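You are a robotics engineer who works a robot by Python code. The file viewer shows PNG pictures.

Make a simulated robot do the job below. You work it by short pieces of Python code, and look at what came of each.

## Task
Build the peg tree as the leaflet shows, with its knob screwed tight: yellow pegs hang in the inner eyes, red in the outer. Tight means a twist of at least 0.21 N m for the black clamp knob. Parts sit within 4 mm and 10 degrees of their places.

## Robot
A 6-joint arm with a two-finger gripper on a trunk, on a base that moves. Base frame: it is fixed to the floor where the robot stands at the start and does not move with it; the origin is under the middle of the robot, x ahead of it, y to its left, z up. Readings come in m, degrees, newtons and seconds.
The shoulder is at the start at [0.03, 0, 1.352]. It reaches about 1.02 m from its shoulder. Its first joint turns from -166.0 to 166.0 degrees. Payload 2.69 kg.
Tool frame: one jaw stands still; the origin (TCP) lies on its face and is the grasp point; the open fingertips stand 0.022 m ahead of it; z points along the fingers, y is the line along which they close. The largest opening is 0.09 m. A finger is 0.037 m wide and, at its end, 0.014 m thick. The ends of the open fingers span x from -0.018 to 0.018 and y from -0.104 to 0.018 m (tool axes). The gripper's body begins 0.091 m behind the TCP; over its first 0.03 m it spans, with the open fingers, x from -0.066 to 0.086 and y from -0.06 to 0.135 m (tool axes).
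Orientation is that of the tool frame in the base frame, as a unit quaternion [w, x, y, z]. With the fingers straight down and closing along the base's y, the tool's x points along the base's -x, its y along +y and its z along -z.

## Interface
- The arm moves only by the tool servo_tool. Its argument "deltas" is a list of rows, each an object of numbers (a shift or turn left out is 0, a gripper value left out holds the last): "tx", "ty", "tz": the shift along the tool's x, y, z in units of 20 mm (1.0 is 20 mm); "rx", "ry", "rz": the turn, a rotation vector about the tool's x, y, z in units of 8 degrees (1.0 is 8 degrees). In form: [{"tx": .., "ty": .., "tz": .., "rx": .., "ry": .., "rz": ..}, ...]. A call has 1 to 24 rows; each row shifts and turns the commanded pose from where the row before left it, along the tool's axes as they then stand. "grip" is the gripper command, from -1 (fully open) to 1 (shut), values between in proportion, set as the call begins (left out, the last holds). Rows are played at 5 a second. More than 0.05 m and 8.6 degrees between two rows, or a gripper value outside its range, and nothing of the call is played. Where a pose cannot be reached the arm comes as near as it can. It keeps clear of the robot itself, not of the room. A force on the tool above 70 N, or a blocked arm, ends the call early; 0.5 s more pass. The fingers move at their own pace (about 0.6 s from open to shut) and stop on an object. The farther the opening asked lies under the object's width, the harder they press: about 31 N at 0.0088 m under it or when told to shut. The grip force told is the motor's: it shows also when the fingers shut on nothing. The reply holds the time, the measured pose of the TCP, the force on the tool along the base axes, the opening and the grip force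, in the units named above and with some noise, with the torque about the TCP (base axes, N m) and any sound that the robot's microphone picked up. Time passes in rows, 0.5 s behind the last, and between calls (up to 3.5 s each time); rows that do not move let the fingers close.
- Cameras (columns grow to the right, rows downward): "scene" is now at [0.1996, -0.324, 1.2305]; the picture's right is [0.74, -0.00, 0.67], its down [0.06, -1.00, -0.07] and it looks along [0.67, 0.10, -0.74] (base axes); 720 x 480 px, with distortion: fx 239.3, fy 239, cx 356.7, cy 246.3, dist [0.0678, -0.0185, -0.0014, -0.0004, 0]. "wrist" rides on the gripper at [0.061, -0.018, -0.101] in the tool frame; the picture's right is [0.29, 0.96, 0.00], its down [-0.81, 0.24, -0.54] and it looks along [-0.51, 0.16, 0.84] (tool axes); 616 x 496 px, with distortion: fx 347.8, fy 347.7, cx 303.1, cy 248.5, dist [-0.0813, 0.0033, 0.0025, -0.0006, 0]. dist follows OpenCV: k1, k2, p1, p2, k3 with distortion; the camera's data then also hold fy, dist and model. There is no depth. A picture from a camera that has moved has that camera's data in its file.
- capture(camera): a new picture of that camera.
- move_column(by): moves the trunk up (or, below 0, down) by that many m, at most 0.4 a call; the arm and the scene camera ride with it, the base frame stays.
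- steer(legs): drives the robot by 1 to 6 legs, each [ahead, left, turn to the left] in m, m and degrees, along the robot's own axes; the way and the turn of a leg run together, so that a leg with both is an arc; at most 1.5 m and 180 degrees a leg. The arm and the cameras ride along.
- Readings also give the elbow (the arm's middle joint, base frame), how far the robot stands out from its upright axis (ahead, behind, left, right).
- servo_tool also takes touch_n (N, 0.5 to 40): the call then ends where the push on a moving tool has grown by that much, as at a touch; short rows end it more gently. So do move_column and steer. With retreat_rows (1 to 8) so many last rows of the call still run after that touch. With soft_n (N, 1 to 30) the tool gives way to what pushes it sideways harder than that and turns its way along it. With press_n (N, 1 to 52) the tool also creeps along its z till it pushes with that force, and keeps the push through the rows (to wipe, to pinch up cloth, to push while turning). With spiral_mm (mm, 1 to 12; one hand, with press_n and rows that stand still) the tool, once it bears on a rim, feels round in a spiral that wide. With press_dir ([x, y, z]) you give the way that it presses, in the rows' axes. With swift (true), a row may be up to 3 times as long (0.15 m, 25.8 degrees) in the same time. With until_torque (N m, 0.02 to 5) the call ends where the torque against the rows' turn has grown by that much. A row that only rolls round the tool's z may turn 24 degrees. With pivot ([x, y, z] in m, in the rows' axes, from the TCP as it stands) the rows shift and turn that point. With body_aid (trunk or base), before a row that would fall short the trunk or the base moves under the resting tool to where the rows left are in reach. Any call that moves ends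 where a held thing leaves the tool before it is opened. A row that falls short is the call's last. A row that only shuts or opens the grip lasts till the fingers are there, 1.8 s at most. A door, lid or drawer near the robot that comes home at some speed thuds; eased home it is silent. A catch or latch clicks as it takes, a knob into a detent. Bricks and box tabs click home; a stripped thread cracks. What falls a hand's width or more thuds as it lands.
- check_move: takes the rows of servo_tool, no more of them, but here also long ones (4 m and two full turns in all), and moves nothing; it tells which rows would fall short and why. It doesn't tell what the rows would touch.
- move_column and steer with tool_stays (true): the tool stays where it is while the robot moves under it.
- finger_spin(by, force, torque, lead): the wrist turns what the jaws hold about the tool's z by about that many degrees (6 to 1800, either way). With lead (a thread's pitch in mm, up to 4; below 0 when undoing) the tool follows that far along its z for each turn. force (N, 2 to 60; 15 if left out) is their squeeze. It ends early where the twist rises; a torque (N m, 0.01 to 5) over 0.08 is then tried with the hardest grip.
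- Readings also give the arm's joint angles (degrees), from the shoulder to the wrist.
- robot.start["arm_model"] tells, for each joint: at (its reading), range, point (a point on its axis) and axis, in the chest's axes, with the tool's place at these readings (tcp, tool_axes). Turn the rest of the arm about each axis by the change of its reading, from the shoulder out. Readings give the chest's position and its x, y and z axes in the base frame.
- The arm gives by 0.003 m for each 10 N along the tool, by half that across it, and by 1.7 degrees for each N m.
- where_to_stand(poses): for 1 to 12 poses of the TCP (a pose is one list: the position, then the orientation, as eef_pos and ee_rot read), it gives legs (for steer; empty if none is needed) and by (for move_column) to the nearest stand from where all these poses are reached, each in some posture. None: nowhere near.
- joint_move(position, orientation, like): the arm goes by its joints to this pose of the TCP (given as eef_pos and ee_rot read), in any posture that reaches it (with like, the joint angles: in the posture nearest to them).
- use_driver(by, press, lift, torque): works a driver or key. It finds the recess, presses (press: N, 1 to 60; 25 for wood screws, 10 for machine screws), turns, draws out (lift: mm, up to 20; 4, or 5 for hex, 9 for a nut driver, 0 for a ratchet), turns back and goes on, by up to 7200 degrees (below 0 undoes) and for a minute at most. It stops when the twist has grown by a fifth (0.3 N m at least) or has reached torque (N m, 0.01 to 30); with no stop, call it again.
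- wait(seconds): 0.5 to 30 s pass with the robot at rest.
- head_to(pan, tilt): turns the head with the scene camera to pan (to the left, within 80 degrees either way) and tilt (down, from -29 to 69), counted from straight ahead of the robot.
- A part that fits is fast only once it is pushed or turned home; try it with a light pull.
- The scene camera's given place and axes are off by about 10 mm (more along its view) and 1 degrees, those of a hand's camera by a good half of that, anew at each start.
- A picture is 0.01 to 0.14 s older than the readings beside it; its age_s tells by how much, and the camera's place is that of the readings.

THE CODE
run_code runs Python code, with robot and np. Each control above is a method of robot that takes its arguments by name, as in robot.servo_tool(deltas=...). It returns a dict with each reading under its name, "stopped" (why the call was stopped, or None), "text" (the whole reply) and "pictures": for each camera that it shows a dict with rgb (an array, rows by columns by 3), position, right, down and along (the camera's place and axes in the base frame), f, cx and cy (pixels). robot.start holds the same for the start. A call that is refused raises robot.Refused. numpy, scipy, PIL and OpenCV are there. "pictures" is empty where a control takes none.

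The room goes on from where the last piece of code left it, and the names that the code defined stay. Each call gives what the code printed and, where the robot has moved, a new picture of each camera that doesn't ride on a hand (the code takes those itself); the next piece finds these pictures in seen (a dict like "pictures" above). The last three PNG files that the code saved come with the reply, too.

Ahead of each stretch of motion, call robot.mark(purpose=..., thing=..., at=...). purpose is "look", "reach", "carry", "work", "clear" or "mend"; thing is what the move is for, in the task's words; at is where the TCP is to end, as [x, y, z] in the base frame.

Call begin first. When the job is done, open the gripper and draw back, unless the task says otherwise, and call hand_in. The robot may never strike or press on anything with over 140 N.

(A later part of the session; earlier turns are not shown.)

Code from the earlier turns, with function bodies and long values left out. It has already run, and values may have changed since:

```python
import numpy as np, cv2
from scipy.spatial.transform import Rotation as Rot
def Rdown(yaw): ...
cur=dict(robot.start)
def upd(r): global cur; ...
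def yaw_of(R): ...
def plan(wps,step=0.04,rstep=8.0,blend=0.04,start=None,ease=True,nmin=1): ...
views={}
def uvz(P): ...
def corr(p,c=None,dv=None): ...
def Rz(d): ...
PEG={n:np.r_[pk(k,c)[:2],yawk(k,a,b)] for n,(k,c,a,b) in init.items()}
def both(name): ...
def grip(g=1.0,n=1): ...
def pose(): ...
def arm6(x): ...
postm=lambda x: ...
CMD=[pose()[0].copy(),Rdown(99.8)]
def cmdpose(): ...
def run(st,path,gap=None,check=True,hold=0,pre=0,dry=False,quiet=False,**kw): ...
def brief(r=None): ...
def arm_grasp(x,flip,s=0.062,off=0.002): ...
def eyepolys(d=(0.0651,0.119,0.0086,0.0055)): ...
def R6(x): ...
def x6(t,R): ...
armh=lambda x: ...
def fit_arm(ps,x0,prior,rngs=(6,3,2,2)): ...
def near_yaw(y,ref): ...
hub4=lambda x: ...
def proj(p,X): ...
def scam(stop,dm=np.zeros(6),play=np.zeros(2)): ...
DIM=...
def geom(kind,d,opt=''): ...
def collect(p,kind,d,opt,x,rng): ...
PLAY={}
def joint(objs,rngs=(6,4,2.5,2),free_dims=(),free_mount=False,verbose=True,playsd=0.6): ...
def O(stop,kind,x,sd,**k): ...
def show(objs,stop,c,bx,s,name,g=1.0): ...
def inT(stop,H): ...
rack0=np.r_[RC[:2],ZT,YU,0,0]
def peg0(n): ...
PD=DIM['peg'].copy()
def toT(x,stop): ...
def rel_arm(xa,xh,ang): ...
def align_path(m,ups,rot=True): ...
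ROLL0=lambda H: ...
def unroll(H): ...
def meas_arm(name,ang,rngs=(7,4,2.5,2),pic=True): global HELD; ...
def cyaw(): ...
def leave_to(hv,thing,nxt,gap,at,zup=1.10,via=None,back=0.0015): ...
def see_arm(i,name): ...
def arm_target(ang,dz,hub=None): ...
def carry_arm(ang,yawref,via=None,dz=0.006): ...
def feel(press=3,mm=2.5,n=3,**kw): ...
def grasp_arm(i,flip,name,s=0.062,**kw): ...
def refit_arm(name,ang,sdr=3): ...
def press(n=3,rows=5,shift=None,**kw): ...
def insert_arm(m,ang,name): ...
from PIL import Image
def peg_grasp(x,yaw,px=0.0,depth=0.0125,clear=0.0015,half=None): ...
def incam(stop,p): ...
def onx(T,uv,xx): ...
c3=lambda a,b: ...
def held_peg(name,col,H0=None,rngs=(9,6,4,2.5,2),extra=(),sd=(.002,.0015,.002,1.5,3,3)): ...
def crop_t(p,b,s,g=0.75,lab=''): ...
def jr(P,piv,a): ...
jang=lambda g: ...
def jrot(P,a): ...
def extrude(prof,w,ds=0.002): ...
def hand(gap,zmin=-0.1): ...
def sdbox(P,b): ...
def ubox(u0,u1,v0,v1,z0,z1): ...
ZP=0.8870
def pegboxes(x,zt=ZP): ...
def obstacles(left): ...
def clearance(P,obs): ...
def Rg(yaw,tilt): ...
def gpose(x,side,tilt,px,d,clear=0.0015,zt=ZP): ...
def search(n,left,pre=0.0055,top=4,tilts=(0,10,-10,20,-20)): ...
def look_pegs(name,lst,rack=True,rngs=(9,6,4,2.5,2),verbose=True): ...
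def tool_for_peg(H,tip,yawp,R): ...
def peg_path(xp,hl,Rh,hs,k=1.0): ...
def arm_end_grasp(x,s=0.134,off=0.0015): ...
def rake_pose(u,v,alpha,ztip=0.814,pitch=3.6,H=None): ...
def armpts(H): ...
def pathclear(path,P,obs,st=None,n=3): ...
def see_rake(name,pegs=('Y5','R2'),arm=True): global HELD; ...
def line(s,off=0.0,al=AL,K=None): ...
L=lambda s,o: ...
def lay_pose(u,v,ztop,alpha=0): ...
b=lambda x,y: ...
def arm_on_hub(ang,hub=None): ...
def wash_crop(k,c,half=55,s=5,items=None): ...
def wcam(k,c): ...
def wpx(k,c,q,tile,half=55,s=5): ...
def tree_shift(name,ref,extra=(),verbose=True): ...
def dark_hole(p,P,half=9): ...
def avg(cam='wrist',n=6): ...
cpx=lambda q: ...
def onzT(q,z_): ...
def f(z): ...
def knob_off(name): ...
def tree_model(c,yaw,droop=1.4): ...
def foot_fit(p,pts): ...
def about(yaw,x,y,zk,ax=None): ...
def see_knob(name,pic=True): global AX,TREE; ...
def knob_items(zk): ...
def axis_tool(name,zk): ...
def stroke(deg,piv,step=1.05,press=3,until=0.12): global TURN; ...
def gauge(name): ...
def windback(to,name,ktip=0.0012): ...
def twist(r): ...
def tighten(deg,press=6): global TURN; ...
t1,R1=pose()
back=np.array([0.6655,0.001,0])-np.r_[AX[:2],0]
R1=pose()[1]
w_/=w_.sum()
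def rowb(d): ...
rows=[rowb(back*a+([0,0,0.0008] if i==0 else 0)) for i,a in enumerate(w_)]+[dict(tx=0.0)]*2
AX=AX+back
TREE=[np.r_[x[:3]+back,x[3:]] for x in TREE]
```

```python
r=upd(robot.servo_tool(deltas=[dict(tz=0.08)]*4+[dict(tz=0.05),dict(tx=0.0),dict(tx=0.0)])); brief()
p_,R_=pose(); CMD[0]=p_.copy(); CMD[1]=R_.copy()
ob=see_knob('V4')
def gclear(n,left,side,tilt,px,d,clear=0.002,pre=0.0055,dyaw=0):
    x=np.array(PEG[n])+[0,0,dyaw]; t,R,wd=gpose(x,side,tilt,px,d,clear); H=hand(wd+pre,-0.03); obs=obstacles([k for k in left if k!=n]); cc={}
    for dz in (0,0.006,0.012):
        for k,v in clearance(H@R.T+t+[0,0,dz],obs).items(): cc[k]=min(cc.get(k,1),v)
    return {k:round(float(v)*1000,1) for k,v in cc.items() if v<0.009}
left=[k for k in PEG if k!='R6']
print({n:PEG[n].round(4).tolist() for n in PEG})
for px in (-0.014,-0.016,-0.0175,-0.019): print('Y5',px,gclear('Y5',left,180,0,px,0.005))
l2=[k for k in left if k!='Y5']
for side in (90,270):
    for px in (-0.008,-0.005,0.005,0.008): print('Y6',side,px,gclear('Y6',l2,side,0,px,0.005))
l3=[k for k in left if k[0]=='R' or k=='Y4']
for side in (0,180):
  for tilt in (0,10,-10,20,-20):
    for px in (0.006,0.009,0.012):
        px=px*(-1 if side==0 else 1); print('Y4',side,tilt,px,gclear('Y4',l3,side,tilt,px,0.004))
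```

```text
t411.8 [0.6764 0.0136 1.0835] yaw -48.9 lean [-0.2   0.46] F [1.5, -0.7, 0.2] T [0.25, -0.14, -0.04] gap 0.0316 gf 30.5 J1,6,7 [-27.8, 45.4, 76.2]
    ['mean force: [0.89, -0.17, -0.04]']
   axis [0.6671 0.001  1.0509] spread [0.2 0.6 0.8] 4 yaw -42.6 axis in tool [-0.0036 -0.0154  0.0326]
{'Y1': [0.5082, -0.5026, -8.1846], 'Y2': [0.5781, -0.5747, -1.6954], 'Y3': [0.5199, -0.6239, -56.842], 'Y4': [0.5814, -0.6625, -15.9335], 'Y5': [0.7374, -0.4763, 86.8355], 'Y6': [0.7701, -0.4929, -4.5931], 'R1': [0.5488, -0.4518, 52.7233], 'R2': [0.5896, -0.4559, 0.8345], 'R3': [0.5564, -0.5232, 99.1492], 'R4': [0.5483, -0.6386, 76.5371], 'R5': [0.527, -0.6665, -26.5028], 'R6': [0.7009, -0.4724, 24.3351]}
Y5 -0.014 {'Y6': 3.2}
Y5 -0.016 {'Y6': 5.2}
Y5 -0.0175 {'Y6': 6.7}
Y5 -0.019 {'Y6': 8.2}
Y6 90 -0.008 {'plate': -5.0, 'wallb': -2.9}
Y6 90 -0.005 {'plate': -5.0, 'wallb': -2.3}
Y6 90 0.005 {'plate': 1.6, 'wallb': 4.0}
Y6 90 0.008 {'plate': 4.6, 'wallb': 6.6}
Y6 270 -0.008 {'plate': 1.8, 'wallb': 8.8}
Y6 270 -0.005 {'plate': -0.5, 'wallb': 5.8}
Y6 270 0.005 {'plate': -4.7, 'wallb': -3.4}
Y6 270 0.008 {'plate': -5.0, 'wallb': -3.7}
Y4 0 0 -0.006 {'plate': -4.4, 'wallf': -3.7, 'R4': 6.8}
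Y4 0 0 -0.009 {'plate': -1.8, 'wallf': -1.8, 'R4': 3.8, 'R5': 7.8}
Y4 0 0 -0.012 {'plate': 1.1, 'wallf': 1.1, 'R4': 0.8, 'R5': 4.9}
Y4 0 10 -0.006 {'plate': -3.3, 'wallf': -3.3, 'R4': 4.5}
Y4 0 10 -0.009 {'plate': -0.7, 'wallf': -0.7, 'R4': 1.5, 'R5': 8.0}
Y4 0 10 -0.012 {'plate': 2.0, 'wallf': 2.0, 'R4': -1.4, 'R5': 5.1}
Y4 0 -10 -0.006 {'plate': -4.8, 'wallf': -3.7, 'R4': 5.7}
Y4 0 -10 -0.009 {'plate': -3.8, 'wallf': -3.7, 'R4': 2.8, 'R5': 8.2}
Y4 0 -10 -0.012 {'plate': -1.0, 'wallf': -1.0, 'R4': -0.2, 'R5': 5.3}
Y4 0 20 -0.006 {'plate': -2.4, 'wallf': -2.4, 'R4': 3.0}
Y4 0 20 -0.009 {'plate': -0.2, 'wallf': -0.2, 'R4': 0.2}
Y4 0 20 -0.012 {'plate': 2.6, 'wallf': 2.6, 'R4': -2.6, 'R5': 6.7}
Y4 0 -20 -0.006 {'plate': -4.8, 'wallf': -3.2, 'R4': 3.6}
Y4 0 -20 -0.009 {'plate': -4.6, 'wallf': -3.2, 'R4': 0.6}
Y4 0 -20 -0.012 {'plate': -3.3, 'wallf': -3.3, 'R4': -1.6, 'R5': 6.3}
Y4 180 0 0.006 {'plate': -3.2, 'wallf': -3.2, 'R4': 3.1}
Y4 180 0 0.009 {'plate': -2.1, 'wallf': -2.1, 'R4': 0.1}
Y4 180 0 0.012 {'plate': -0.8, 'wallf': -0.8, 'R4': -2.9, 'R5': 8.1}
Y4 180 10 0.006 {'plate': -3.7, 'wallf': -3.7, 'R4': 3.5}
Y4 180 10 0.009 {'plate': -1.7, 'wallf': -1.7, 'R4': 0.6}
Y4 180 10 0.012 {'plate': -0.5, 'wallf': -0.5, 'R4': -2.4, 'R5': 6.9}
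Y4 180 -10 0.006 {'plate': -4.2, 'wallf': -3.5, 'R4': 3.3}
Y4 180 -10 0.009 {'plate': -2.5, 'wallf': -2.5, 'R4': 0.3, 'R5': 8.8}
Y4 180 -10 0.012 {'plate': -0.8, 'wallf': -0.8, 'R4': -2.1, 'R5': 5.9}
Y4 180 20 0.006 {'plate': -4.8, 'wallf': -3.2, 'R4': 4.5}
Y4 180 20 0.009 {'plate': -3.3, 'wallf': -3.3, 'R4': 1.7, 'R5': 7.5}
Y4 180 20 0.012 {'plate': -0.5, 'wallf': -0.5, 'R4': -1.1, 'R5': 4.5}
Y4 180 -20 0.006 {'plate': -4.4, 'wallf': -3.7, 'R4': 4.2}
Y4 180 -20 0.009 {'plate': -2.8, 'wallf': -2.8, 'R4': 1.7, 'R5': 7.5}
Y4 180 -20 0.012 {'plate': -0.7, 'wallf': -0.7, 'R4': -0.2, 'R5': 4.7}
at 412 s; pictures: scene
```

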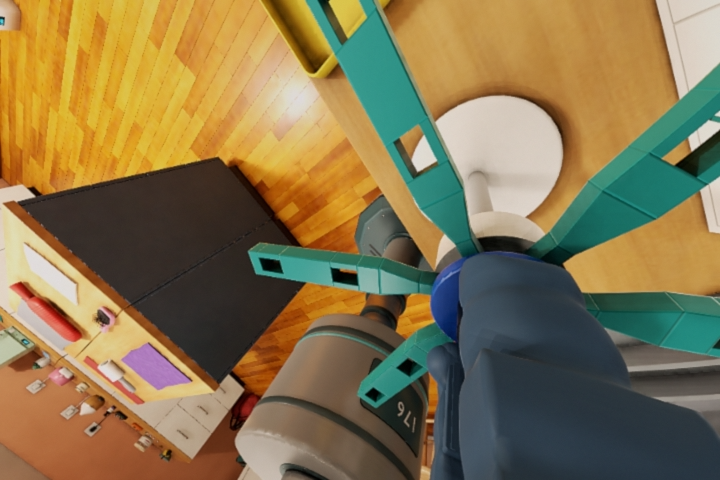

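```python
PLACED=[]; COL={'Y':'yellow peg','R':'red peg'}
def unwrap_yaw(y):
    y0=-(cur['joint angles'][0]+cur['joint angles'][6]); return y+360*np.round((y0-y)/360)
def approach(n,G,gap_rel,back=0.002,zup=1.125,hover=0.028):
    """let go (gap_rel), rise, and go to the hover over peg n with the jaws at their grasp opening"""
    t,R,wd=gpose(np.array(PEG[n])+[0,0,G.get('dyaw',0)],G['side'],0,G['px'],G['d'],G['clear'],zt=G.get('zt',ZP)); yw=(yaw_of(R)+180)%360-180
    t0,R0=cmdpose(); y0=cyaw(); a=t0+R0[:,1]*back; hv=t+[0,0,hover]
    ymid=y0+(yw-y0)*0.55
    wps=[(a[0],a[1],t0[2]+0.002,y0),(a[0],a[1],zup,y0),(0.5*(a[0]+hv[0]),min(a[1]-0.05,-0.24),zup-0.012,ymid),(hv[0],hv[1],hv[2]+0.06,yw),(*hv,yw)]
    st,path=plan(wps,0.04,8,0.02,start=cmdpose()); gp=wd+G['pre']
    path=[(a+[0,0,0.001],R0)]+path
    robot.mark(purpose='clear',thing=G.get('last','peg tree'),at=[float(a[0]),float(a[1]),zup])
    if abs(gp-gap_rel)<1e-4:
        robot.mark(purpose='reach',thing=COL[n[0]],at=[float(v) for v in t]); run(st,path,gap=gp,pre=1)
    else:
        k=next(i for i,(p,_) in enumerate(path) if p[2]>zup-0.025)+1
        run(st,path[:k],gap=gap_rel,pre=1); robot.mark(purpose='reach',thing=COL[n[0]],at=[float(v) for v in t]); run(path[k-1],path[k:],gap=gp)
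def look_peg(n,name,left,lean=0.5,zt=ZP):
    near=sorted([k for k in left if k!=n],key=lambda k:np.linalg.norm(PEG[k][:2]-PEG[n][:2]))[:3]
    both(name)
    ob=[O(name,'peg',np.r_[PEG[k][:2],zt if k==n else ZP,PEG[k][2],0,0],[.003,.003,.0012,3,lean if k in (n,'Y4') else 0.5,lean if k in (n,'Y4') else 0.5],opt=k[0].lower(),name=k) for k in [n]+near]+[O(name,'rack',rack0,[.004,.004,.004,1,0.4,0.4],name='rack')]
    joint(ob,rngs=(10,6,4,2.5,2),verbose=False); PLAY['last']=PLAY[name]
    for o in ob: print('  ',o['name'],uvz(o['fit'][:3]),o['fit'][3:].round(1),'tool',toT(o['fit'],name)[0],o['q'])
    return ob
def peg_pic(ob,name,P,file='a.png',half=100):
    im=[]
    for c,p in (('w',corr(views[name])),('s',scam(name,play=PLAY[name]))):
        uv=proj(p,P)[0]; h,w_=p['rgb'].shape[:2]; x0=int(np.clip(uv[0]-half,0,w_-2*half)); y0=int(np.clip(uv[1]-half,0,h-2*half)); im.append(show(ob,name,c,(x0,y0,x0+2*half,y0+2*half),350/half,None,0.8))
    Image.fromarray(np.hstack(im)).save(file)
G=dict(side=0,px=0.0,d=0.0045,clear=0.0025,pre=0.007,last='black knob')
approach('Y1',G,0.040)
ob=look_peg('Y1','Y1a',left); peg_pic(ob,'Y1a',ob[0]['fit'][:3])
```

```text
t413.5 [0.6782 0.0158 1.104 ] yaw -48.9 lean [-0.33 -0.36] F [-0.3, 0.4, -0.3] T [0.01, -0.01, -0.01] gap 0.0396 gf 0.1 J1,6,7 [-28.2, 48.7, 77.2]
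   vs target [0.3 0.9 1.2] cam-cmd [0.3 0.9 1.2] [-0.36  0.33 -0.03] eef-cmd [-0.  -0.2 -1.3] rows 3
t418.1 [ 0.5081 -0.4946  0.9197] yaw -8.0 lean [-0.45 -0.06] F [-0.1, 0.5, -0.3] T [0.0, 0.02, 0.0] gap 0.0208 gf 0.1 J1,6,7 [41.0, 12.0, -31.6]
   vs target [-1.3 -0.8  2.7] cam-cmd [-1.2 -0.8  1.8] [-0.01  0.4   0.14] eef-cmd [-0.6  0.5  2. ] rows 17
   Y1 [ 0.0678 -0.1955  0.8875] [-8.6  0.   0.1] tool [-0.0011 -0.0082  0.0322] [('w', 75, 0.17), ('s', 37, 0.25)]
   R3 [ 0.0554 -0.1452  0.8876] [99.3 -0.2  0.1] tool [-0.0509 -0.0224  0.0318] [('w', 54, 0.18), ('s', 78, 0.19)]
   R1 [ 0.1247 -0.1649  0.8884] [51.4 -0.  -0.1] tool [-0.0337  0.0475  0.031 ] [('s', 132, 0.24)]
   R2 [ 0.129  -0.1255  0.8868] [0.8 0.1 0.1] tool [-0.0732  0.0504  0.0322] [('s', 17, 0.98)]
   rack [-0.0018  0.0011  0.8759] [79.7 -0.3 -0. ] tool [-0.1951 -0.0849  0.0425] [('w', 357, 0.24)]
at 418 s; pictures: scene, a.png
```

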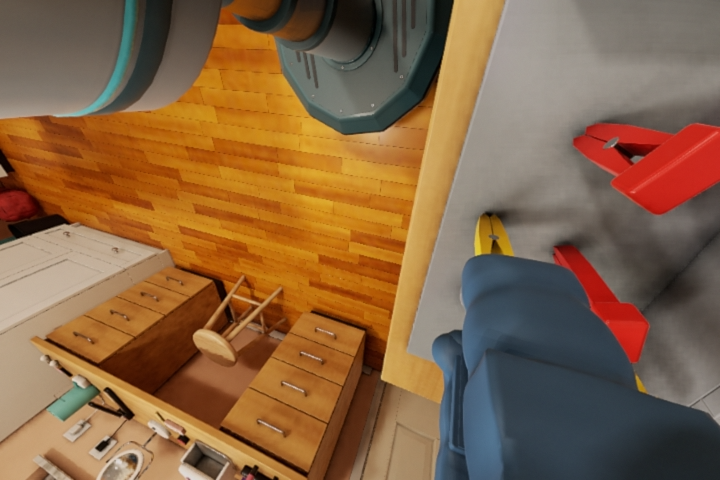

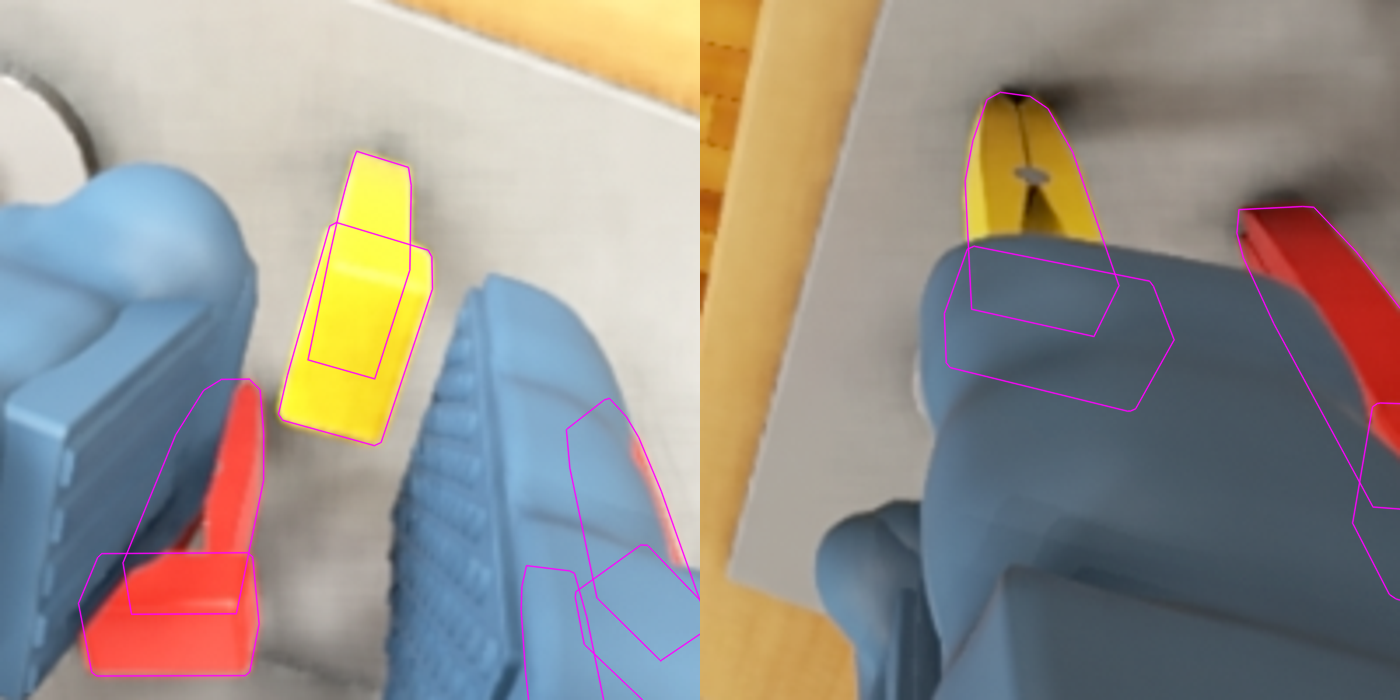

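```python
o_=[O('V4','arm',x,[.003,.003,.002,2,1.0,0.5]) for x in TREE]; joint(o_,rngs=(6,4,2.5,2))
def take(n,G,ob,name,touch=3.0):
    xp=ob[0]['fit']; PEG[n]=xp[[0,1,3]].copy()
    t,R,wd=gpose(PEG[n]+[0,0,G.get('dyaw',0)],G['side'],0,G['px'],G['d'],G['clear'],zt=xp[2])
    t1,R1=pose(); Rn=Rot.from_rotvec(Rot.from_matrix(R@R1.T).as_rotvec()*[0.6,0.6,1]).as_matrix()@CMD[1]
    h=t1[2]-t[2]; hs=[h-0.004]+list(np.linspace(h-0.009,0,int(np.ceil((h-0.009)/0.005))+1))
    r=run((t1,CMD[1].copy()),[(t+[0,0,q],Rn) for q in hs],touch_n=touch)
    if r['stopped']: return None
    grip(1.0); assert abs(cur['finger_gap']-wd)<0.0025, 'grip?'
    H0=(np.array([G['px'],0.0005-wd/2,(R.T@(xp[:3]-t))[2]]),R.T@R6(xp))
    H,o=held_peg(name,n[0].lower(),H0,sd=(.002,.0007,.0015,1.5,2.5,2.5)); peg_pic(o,name,o[0]['fit'][:3]-[0,0,0.03],'b.png')
    return H
def eye_pose(x,k): return x[:3]+R6(x)@np.array([DIM['arm'][8+k],0,0])
def carry_peg(n,H,ia,k,yawref,dz=0.005):
    x=TREE[ia]; E=eye_pose(x,k); Rp=Rz(x[3]); best=None
    for f_ in (0,180):
        yw=yaw_of(Rz(x[3]+f_)@H[1].T); yw+=360*np.round((yawref-yw)/360)
        if best is None or abs(yw-yawref)<abs(best[0]-yawref): best=(yw,f_)
    yw,f_=best; Rt=Rz(x[3]+f_)@H[1].T          # the peg upright
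    Rd=Rdown(yw); tipT=H[0]+H[1]@[0,0,-PD[3]]; tp=E+[0,0,dz]-Rt@tipT
    t0,R0=cmdpose(); y0=cyaw(); robot.mark(purpose='carry',thing=COL[n[0]],at=[float(v) for v in tp-[0,0,0.0565+dz]])
    far=E[1]>-0.04; zt=1.178 if far else 1.165
    wps=[(t0[0],t0[1],t0[2]+0.015,y0),(t0[0],t0[1],0.99,y0),(0.4*t0[0]+0.6*tp[0],min(tp[1]-0.08,-0.21),zt,y0+(yw-y0)*0.7),(tp[0],tp[1],zt,yw),(*tp,yw)]
    st,path=plan(wps,0.04,8,0.02,start=cmdpose()); dR=Rot.from_matrix(Rt@Rd.T).as_rotvec(); m=len(path)
    path=[(p,Rot.from_rotvec(dR*np.clip((i-4)/(m-7),0,1)).as_matrix()@R) for i,(p,R) in enumerate(path)]
    return run(st,path)
def meas_peg(n,name,H,ia,k,rngs=(9,6,4,2.5,2),pic=True):
    both(name)
    ob=[O(name,'peg',inT(name,H),(.0007,.0004,.0007,0.7,1.0,1.0),opt=n[0].lower())]+[O(name,'arm',TREE[(ia+j)%6],[.003,.003,.0015,0.7,0.3,0.3]) for j in (0,1,-1,3)]
    joint(ob,rngs=rngs,verbose=False); PLAY['last']=PLAY[name]
    xp,xa=ob[0]['fit'],ob[1]['fit']; E=eye_pose(xa,k); Ra=Rz(xa[3]); Rp=R6(xp); tip=xp[:3]+Rp@[0,0,-PD[3]]; d=Ra.T@(tip-E)
    rv=Rot.from_matrix(Ra.T@Rp@(Rz(180) if Rp[:,0]@Ra[:,0]<0 else np.eye(3))).as_rotvec()
    print('   tip-eye (radial,side,up) mm',(d*1000).round(2),'turn',np.degrees(rv).round(2),'peg',ob[0]['q'],'arm',ob[1]['q'],'arm moved',((xa[:3]-TREE[ia][:3])*1000).round(1),(xa[3:]-TREE[ia][3:]).round(1))
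    if pic: peg_pic(ob,name,E+[0,0,0.012],'a.png',50)
    return dict(xp=xp,E=E,Ra=Ra,d=d,H=toT(xp,name),ob=ob)
HP=take('Y1',G,ob,'Y1b')
```

```text
V4 arm  [  0.679   -0.0099   1.0485 -42.4217  -0.714    0.2832] [('w', 247, 0.24)]
V4 arm  [ 0.6807  0.006   1.0525 17.3572  0.068  -0.0363] [('w', 132, 0.29), ('s', 28, 0.13)]
V4 arm  [ 0.6698  0.0161  1.0509 77.5696 -0.3456 -0.1677] [('w', 348, 0.21), ('s', 308, 0.5)]
V4 arm  [  0.6557   0.0115   1.0513 137.3086  -0.1501   0.3029] [('w', 110, 0.22), ('s', 266, 0.34)]
V4 arm  [  0.6522  -0.0029   1.0516 197.4359  -0.1852  -0.2285] [('w', 212, 0.2), ('s', 182, 0.27)]
V4 arm  [  0.6642  -0.0141   1.0509 257.2065   0.8481   0.8543] []
play {'V4': [-0.6, -0.03]}
t420.2 [ 0.5084 -0.4957  0.8888] yaw -8.4 lean [ 0.07 -0.2 ] F [-0.6, -0.4, -0.7] T [0.03, 0.01, 0.0] gap 0.0208 gf 0.1 J1,6,7 [41.2, 7.8, -32.4]
   vs target [-0.7 -1.4 -0.6] cam-cmd [-1.6 -2.   0.8] [-0.18  0.1   0.28] eef-cmd [-2.2 -0.7  0.8] rows 7
t420.7 [ 0.5086 -0.4955  0.8886] yaw -8.4 lean [ 0.   -0.15] F [1.0, -1.1, 0.3] T [-0.02, 0.02, 0.02] gap 0.0128 gf 30.6 J1,6,7 [41.1, 7.9, -32.4]
    ['mean force: [-0.16, 0.22, -0.07]']
   head in tool [-0.001  -0.006   0.0022] tip [-0.0006 -0.0087  0.0812] lean [-0.28  1.98] yaw 0.99 [('w', 100, 0.74), ('s', 18, 0.89)]
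at 421 s; pictures: scene, b.png
```

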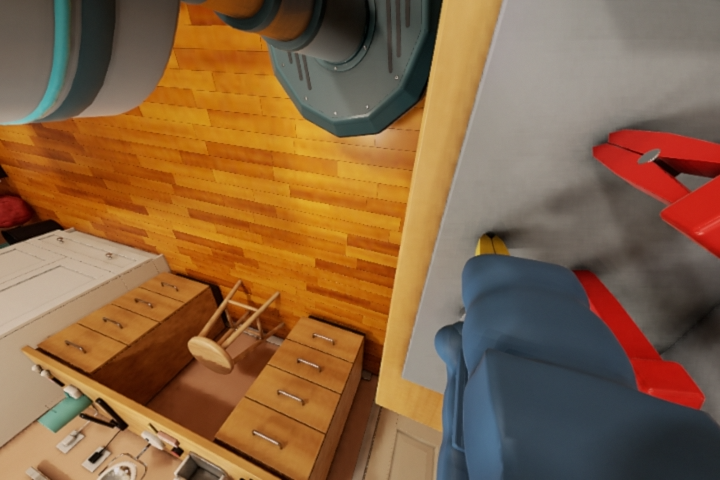

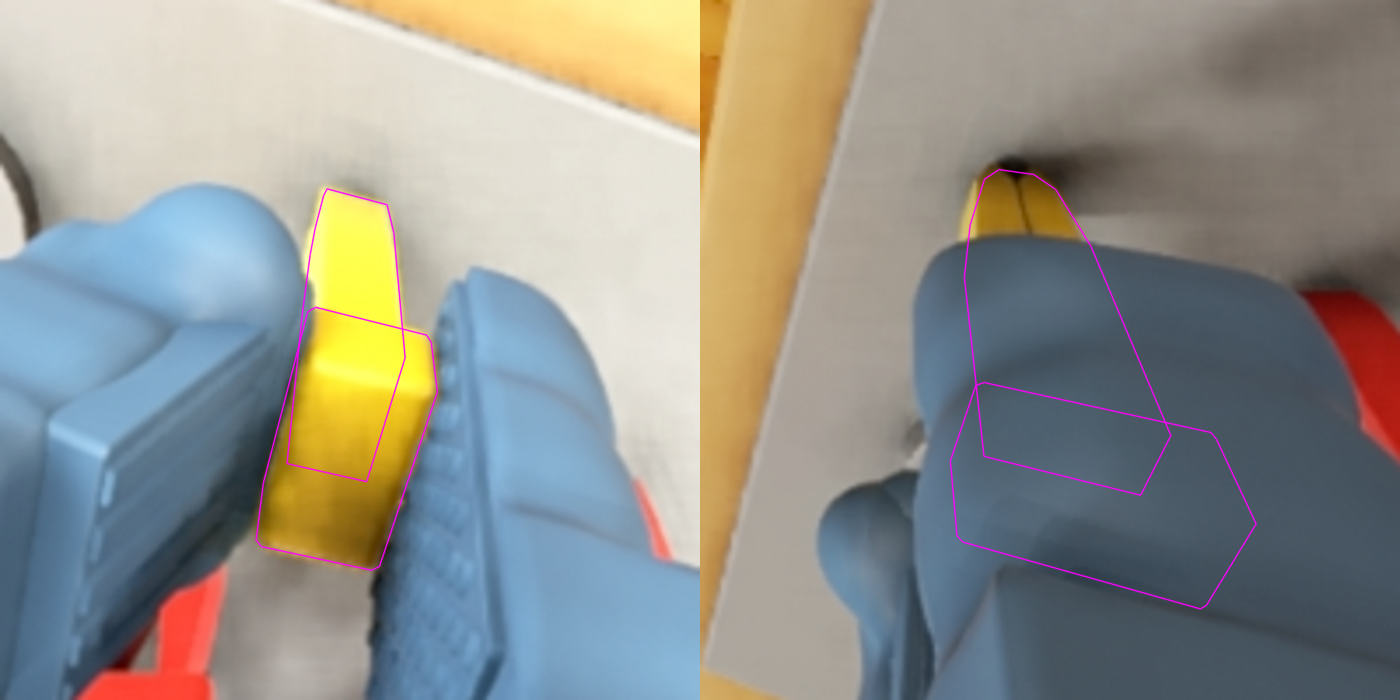

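```python
AX=np.array([0.6671,0.0012,1.0512]); TREE=[np.r_[AX+Rz(-42.6+60*k)@[0.0149,0,0],-42.6+60*k,-0.1,0] for k in range(6)]
left=[k for k in left if k!='Y1']
r=carry_peg('Y1',HP,4,0,17)
m=meas_peg('Y1','Y1c',HP,4,0)
Image.fromarray(views['Y1c']['rgb']).resize((924,744)).save('w.png')
```

```text
t425.8 [ 0.5875 -0.017   1.1384] yaw 16.3 lean [-0.49  1.56] F [-0.8, 0.9, -0.9] T [0.02, 0.0, -0.01] gap 0.0128 gf 31.1 J1,6,7 [-29.0, 46.3, 11.1]
   vs target [-0.6  0.3  0.7] cam-cmd [-0.6  0.3  0.7] [-0.42  0.2  -0.06] eef-cmd [ 0.4 -0.1  0.2] rows 19
   tip-eye (radial,side,up) mm [-0.51  0.86  4.6 ] turn [ 0.31 -0.35 -0.7 ] peg [('w', 79, 0.59), ('s', 19, 0.94)] arm [('w', 224, 0.37), ('s', 250, 0.22)] arm moved [-1.6  0.3  1. ] [ 0.1 -0.1 -0.2]
at 426 s; pictures: scene, a.png, w.png
```

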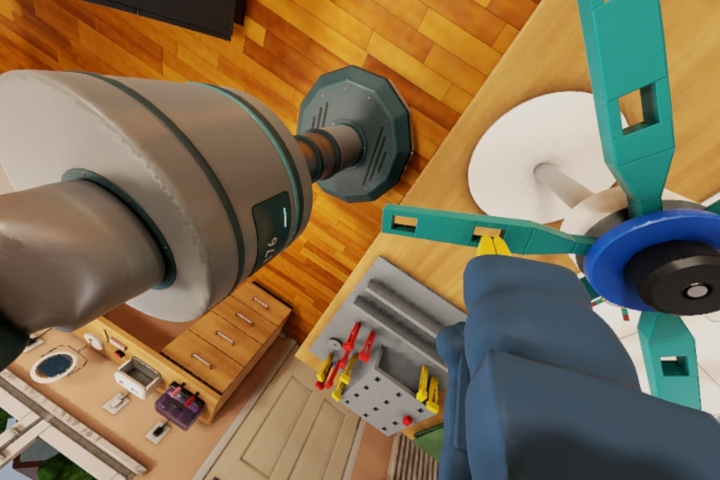

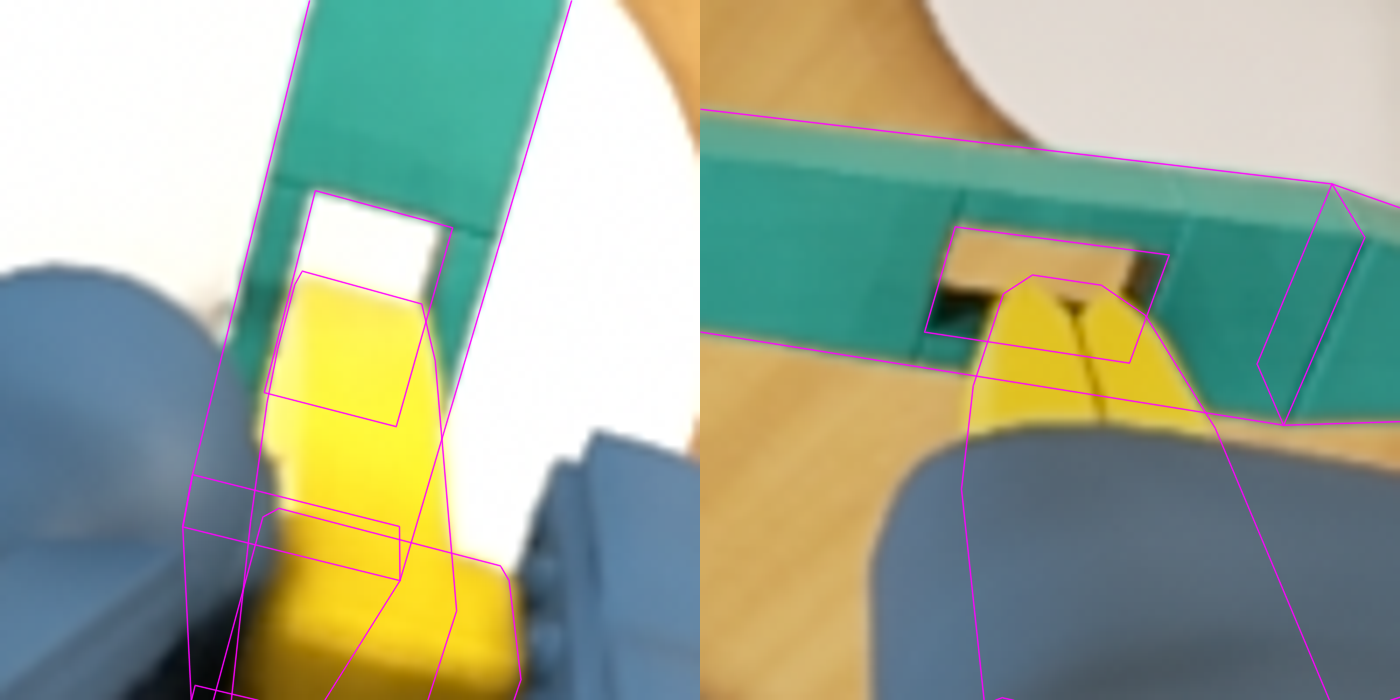

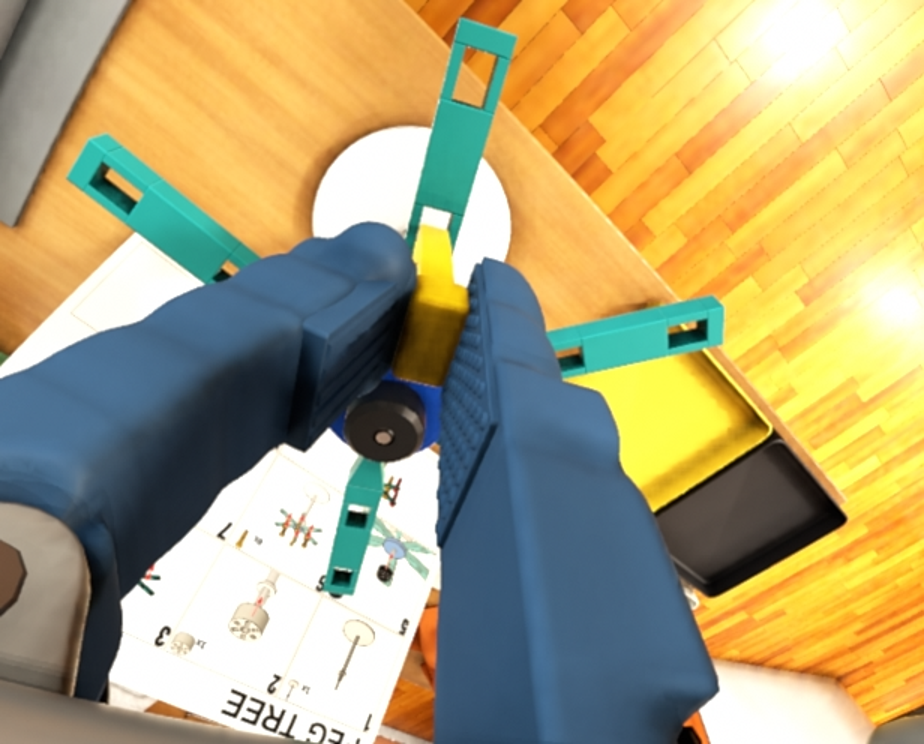

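```python
def insert_peg(n,m,name,ia,k):
    global cur
    xp=m['xp']; t1,R1=pose(); H=m['H']; d=m['d']
    depth=PD[3]-(0.022-H[0][2])-0.002            # the fixed fingertip stops 2 mm over the arm
    hs=[h for h in (0.0032,0.0016,0.0002,-0.0015,-0.004) if h<d[2]-0.0004]+list(np.linspace(-0.009,-depth,11))
    P=peg_path(xp,m['E'],m['Ra'],hs,0.7); z0=t1[2]-d[2]
    r=run((t1,CMD[1].copy()),P,touch_n=4.0); got=z0-pose()[0][2]; print('   in by mm %.1f of %.1f'%(got*1000,depth*1000))
    return got,depth
got,depth=insert_peg('Y1',m,'Y1d',4,0)
m2=meas_peg('Y1','Y1d',m['H'],4,0,pic=False)
Image.fromarray(views['Y1d']['rgb']).resize((924,744)).save('w.png')
```

```text
t429.4 [ 0.5864 -0.0166  1.075 ] yaw 16.8 lean [-0.26  2.07] F [0.1, -0.2, -0.7] T [0.0, 0.01, 0.0] gap 0.0128 gf 31.3 J1,6,7 [-29.0, 36.2, 9.4]
   vs target [-0.   0.2 -1.7] cam-cmd [-0.5  0.5 -1.1] [-0.12  0.09 -0.05] eef-cmd [ 0.1 -0.8 -1.1] rows 16
   in by mm 58.8 of 57.2
   tip-eye (radial,side,up) mm [ -0.49  -0.5  -56.98] turn [-1.03  0.15  0.63] peg [('w', 62, 0.62), ('s', 22, 0.59)] arm [('w', 243, 0.65), ('s', 207, 0.22)] arm moved [-1.7  0.5 -0.8] [-0.8  0.  -0.4]
at 429 s; pictures: scene, w.png
```

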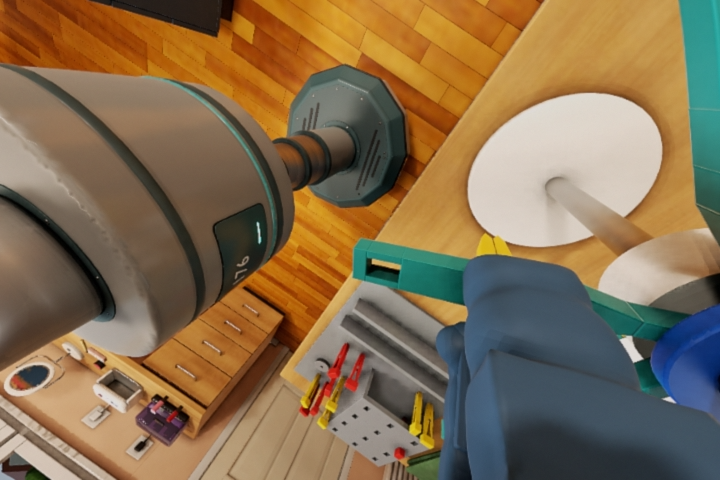

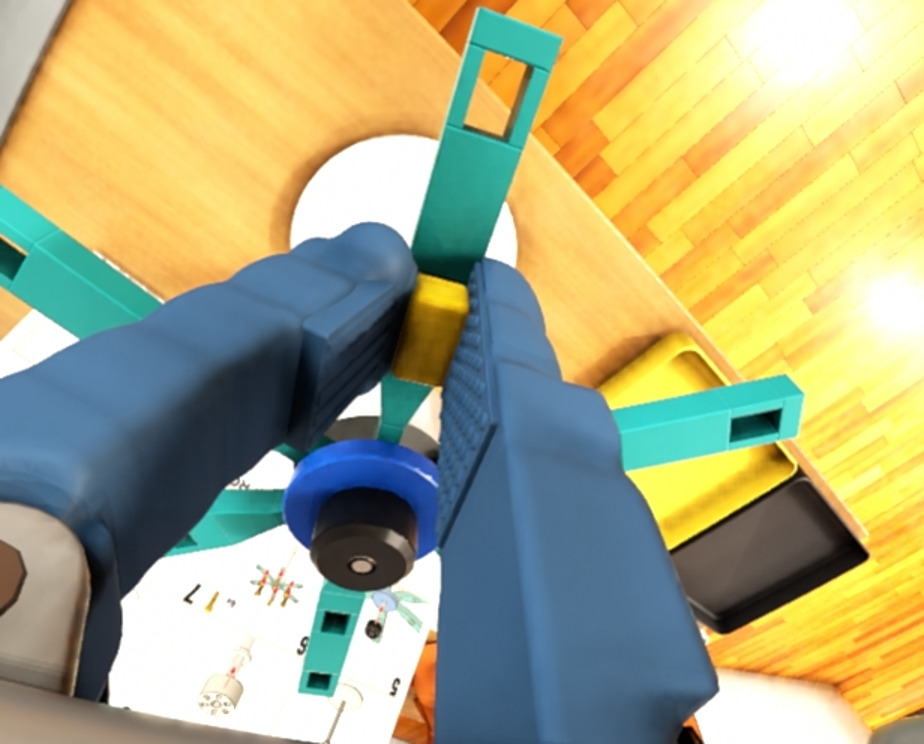

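```python
PLACED.append(('Y1',4,0))
G=dict(side=0,px=-0.003,d=0.0045,clear=0.0025,pre=0.007,last='yellow peg')
print(gclear('Y2',left,0,0,G['px'],G['d'],G['clear'],G['pre']))
approach('Y2',G,0.0136+0.007)
ob=look_peg('Y2','Y2a',left); peg_pic(ob,'Y2a',ob[0]['fit'][:3])
```

```text
{'plate': 6.3, 'wallf': 6.3}
t435.2 [ 0.5755 -0.5653  0.9179] yaw -1.7 lean [-0.09  0.06] F [0.1, 0.5, 1.0] T [0.0, -0.01, -0.01] gap 0.021 gf 0.0 J1,6,7 [42.3, 23.1, -40.9]
   vs target [0.1 0.5 1. ] cam-cmd [0.1 0.5 1. ] [ 0.06  0.09 -0.03] eef-cmd [1.3 0.5 0.4] rows 21
   Y2 [ 0.0099 -0.1151  0.8874] [-2.3 -0.3  0.1] tool [-0.0016 -0.0087  0.0306] [('w', 70, 0.37), ('s', 34, 0.35)]
   R3 [ 0.0566 -0.1454  0.8871] [99.2 -0.2 -0.2] tool [0.0216 0.0419 0.0309] [('w', 88, 0.23), ('s', 77, 0.34)]
   R4 [-0.0576 -0.1329  0.8872] [77.1 -0.2  0. ] tool [ 0.0258 -0.0729  0.0307] [('w', 96, 0.21), ('s', 72, 0.21)]
   Y3 [-0.048  -0.1634  0.8875] [-55.9   0.1  -0.1] tool [ 0.0547 -0.059   0.0305] [('w', 36, 0.34), ('s', 75, 0.24)]
   rack [-0.0001 -0.0005  0.877 ] [79.7 -0.1  0.1] tool [-0.1136 -0.0354  0.0407] [('w', 318, 0.24), ('s', 58, 0.78)]
at 435 s; pictures: scene, a.png
```

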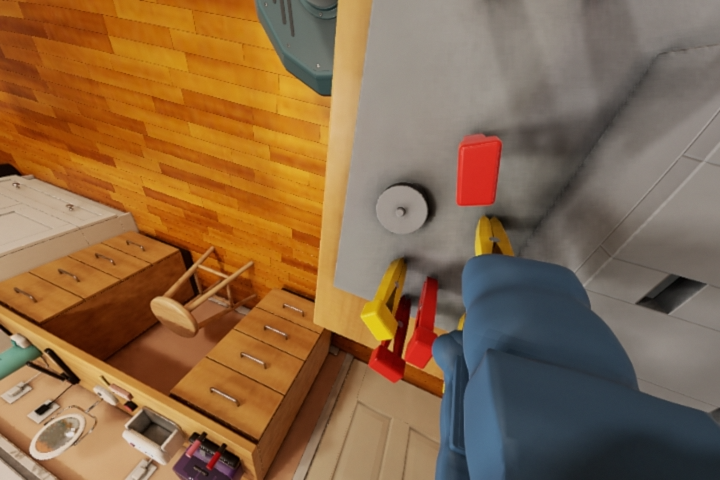

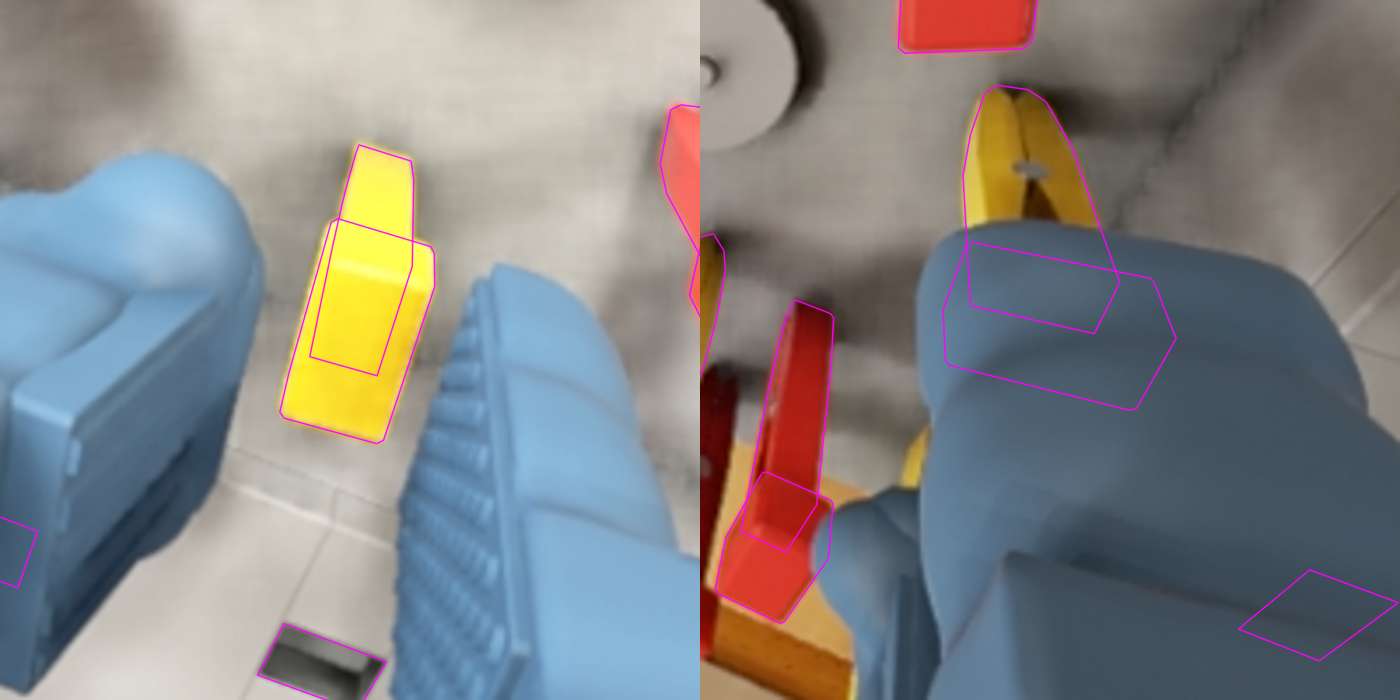

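```python
HP=take('Y2',G,ob,'Y2b'); assert HP is not None
left=[k for k in left if k!='Y2']
r=carry_peg('Y2',HP,1,0,17)
m=meas_peg('Y2','Y2c',HP,1,0)
```

```text
t436.9 [ 0.5753 -0.5638  0.8906] yaw -2.2 lean [-0.14  0.15] F [0.7, 0.0, -0.7] T [0.01, 0.0, -0.01] gap 0.021 gf 0.0 J1,6,7 [42.3, 20.3, -40.4]
   vs target [1.2 1.3 1.3] cam-cmd [1.3 1.7 2. ] [0.18 0.18 0.02] eef-cmd [1.5 0.4 0.2] rows 6
t437.9 [ 0.5735 -0.5653  0.8893] yaw -2.2 lean [-0.27 -0.3 ] F [0.9, -0.5, -0.1] T [0.01, 0.03, 0.01] gap 0.0126 gf 30.9 J1,6,7 [42.1, 19.9, -39.2]
    ['mean force: [0.3, 0.37, 0.39]']
   head in tool [-0.0035 -0.006   0.0021] tip [-0.0037 -0.0092  0.081 ] lean [0.13 2.29] yaw 0.65 [('w', 89, 0.59), ('s', 8, 0.36)]
t443.4 [0.7409 0.0293 1.1356] yaw 16.7 lean [-0.78  1.87] F [0.3, 0.0, -0.4] T [0.01, 0.01, 0.01] gap 0.0126 gf 30.9 J1,6,7 [-25.7, 57.5, 7.5]
   vs target [ 2.4 -0.5 -2.1] cam-cmd [ 2.4 -0.5 -2.1] [-0.29  0.   -0.03] eef-cmd [ 1.2  0.1 -1.5] rows 22
   tip-eye (radial,side,up) mm [ 1.82 -2.    3.6 ] turn [-0.05  0.23 -0.34] peg [('w', 73, 0.41), ('s', 20, 0.68)] arm [('w', 121, 0.64), ('s', 280, 0.2)] arm moved [-0.   0.4 -1.2] [ 0.  -0.5  0.2]
at 443 s; pictures: scene, b.png, a.png
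```

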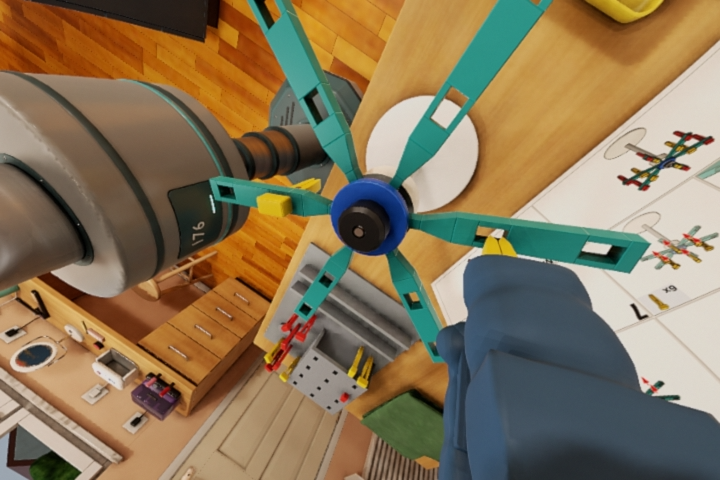

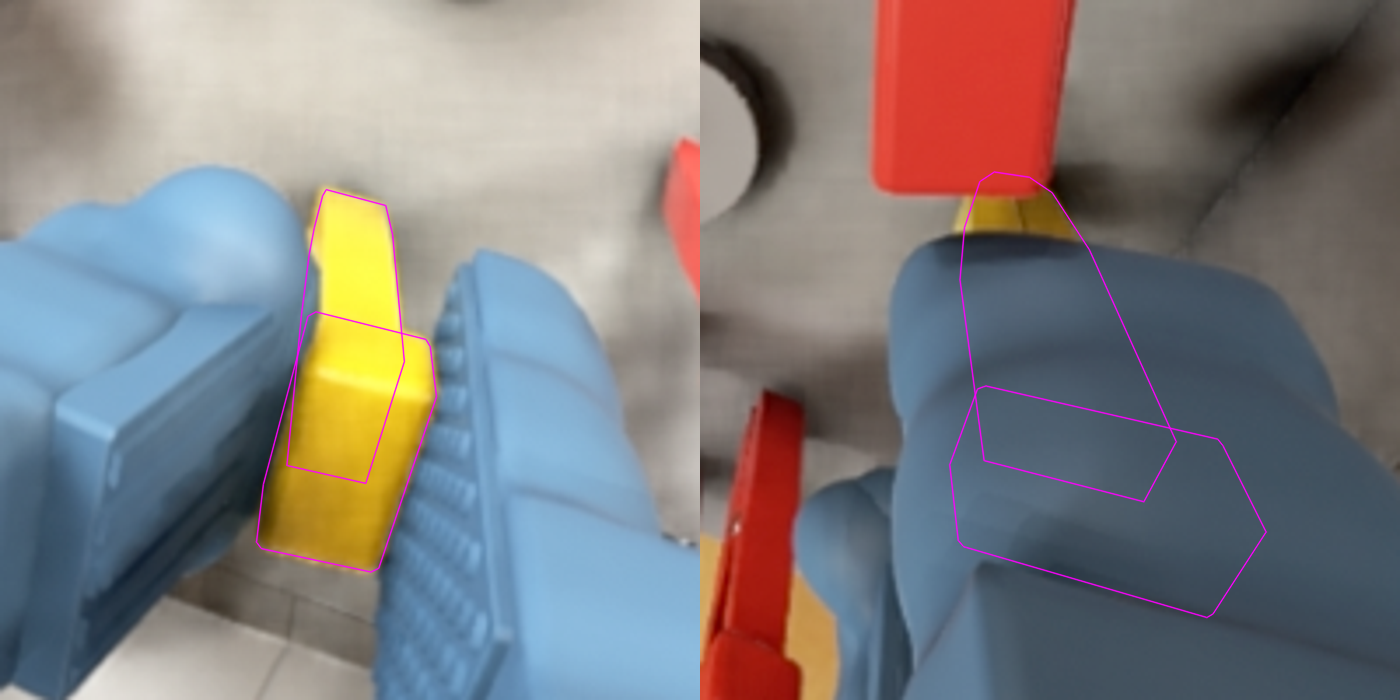

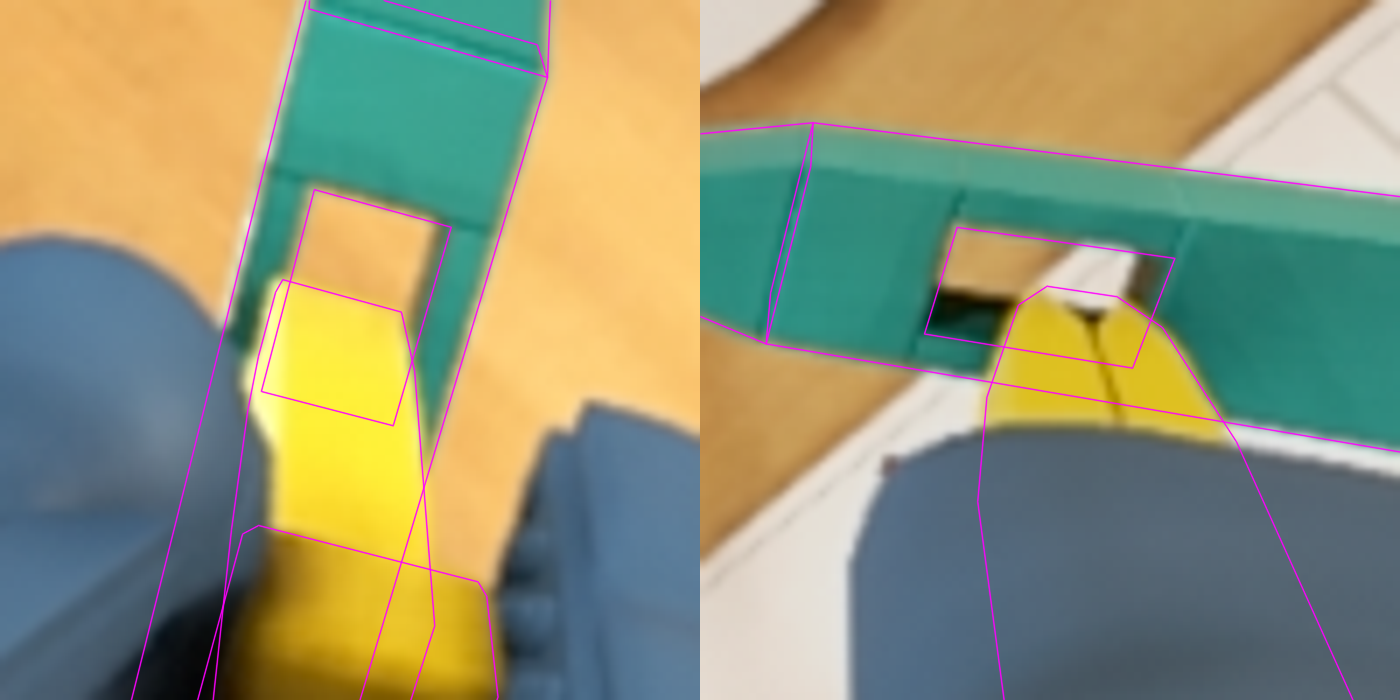

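```python
def hang(n,m,ia,k):
    if abs(m['d'][1])>0.0012 or abs(m['d'][0])>0.0025:
        run((pose()[0],CMD[1].copy()),peg_path(m['xp'],m['E'],m['Ra'],[0.003],0.7),hold=1)
        m=meas_peg(n,n+'c2',m['H'],ia,k,rngs=(6,4,2.5,2))
    got,depth=insert_peg(n,m,n+'d',ia,k)
    return m,got,depth
m,got,depth=hang('Y2',m,1,0)
```

```text
t444.0 [0.7357 0.0315 1.1365] yaw 16.8 lean [-0.76  1.92] F [-0.9, 0.2, 0.0] T [-0.02, 0.02, 0.01] gap 0.0126 gf 30.8 J1,6,7 [-26.0, 57.2, 7.9]
   vs target [-2.6  1.1  1.6] cam-cmd [-0.7  0.7 -0. ] [-0.28  0.12 -0.16] eef-cmd [ 1.  -0.3  0.5] rows 2
   tip-eye (radial,side,up) mm [-1.04  0.95  3.29] turn [ 0.02  0.17 -0.6 ] peg [('w', 73, 0.29), ('s', 17, 0.4)] arm [('w', 116, 0.52), ('s', 276, 0.22)] arm moved [-1.4  0.8 -0.1] [ 0.1 -0.5  0.1]
t447.4 [0.7362 0.031  1.076 ] yaw 17.4 lean [-0.41  1.88] F [0.2, -0.2, -1.3] T [0.01, -0.01, -0.02] gap 0.0126 gf 30.9 J1,6,7 [-26.0, 49.6, 7.0]
   vs target [-0.6  0.1 -0. ] cam-cmd [-1.1  0.6 -0. ] [-0.28 -0.15 -0.01] eef-cmd [-0.1  0.2  0.8] rows 15
   in by mm 57.2 of 57.1
at 447 s; pictures: scene, a.png
```

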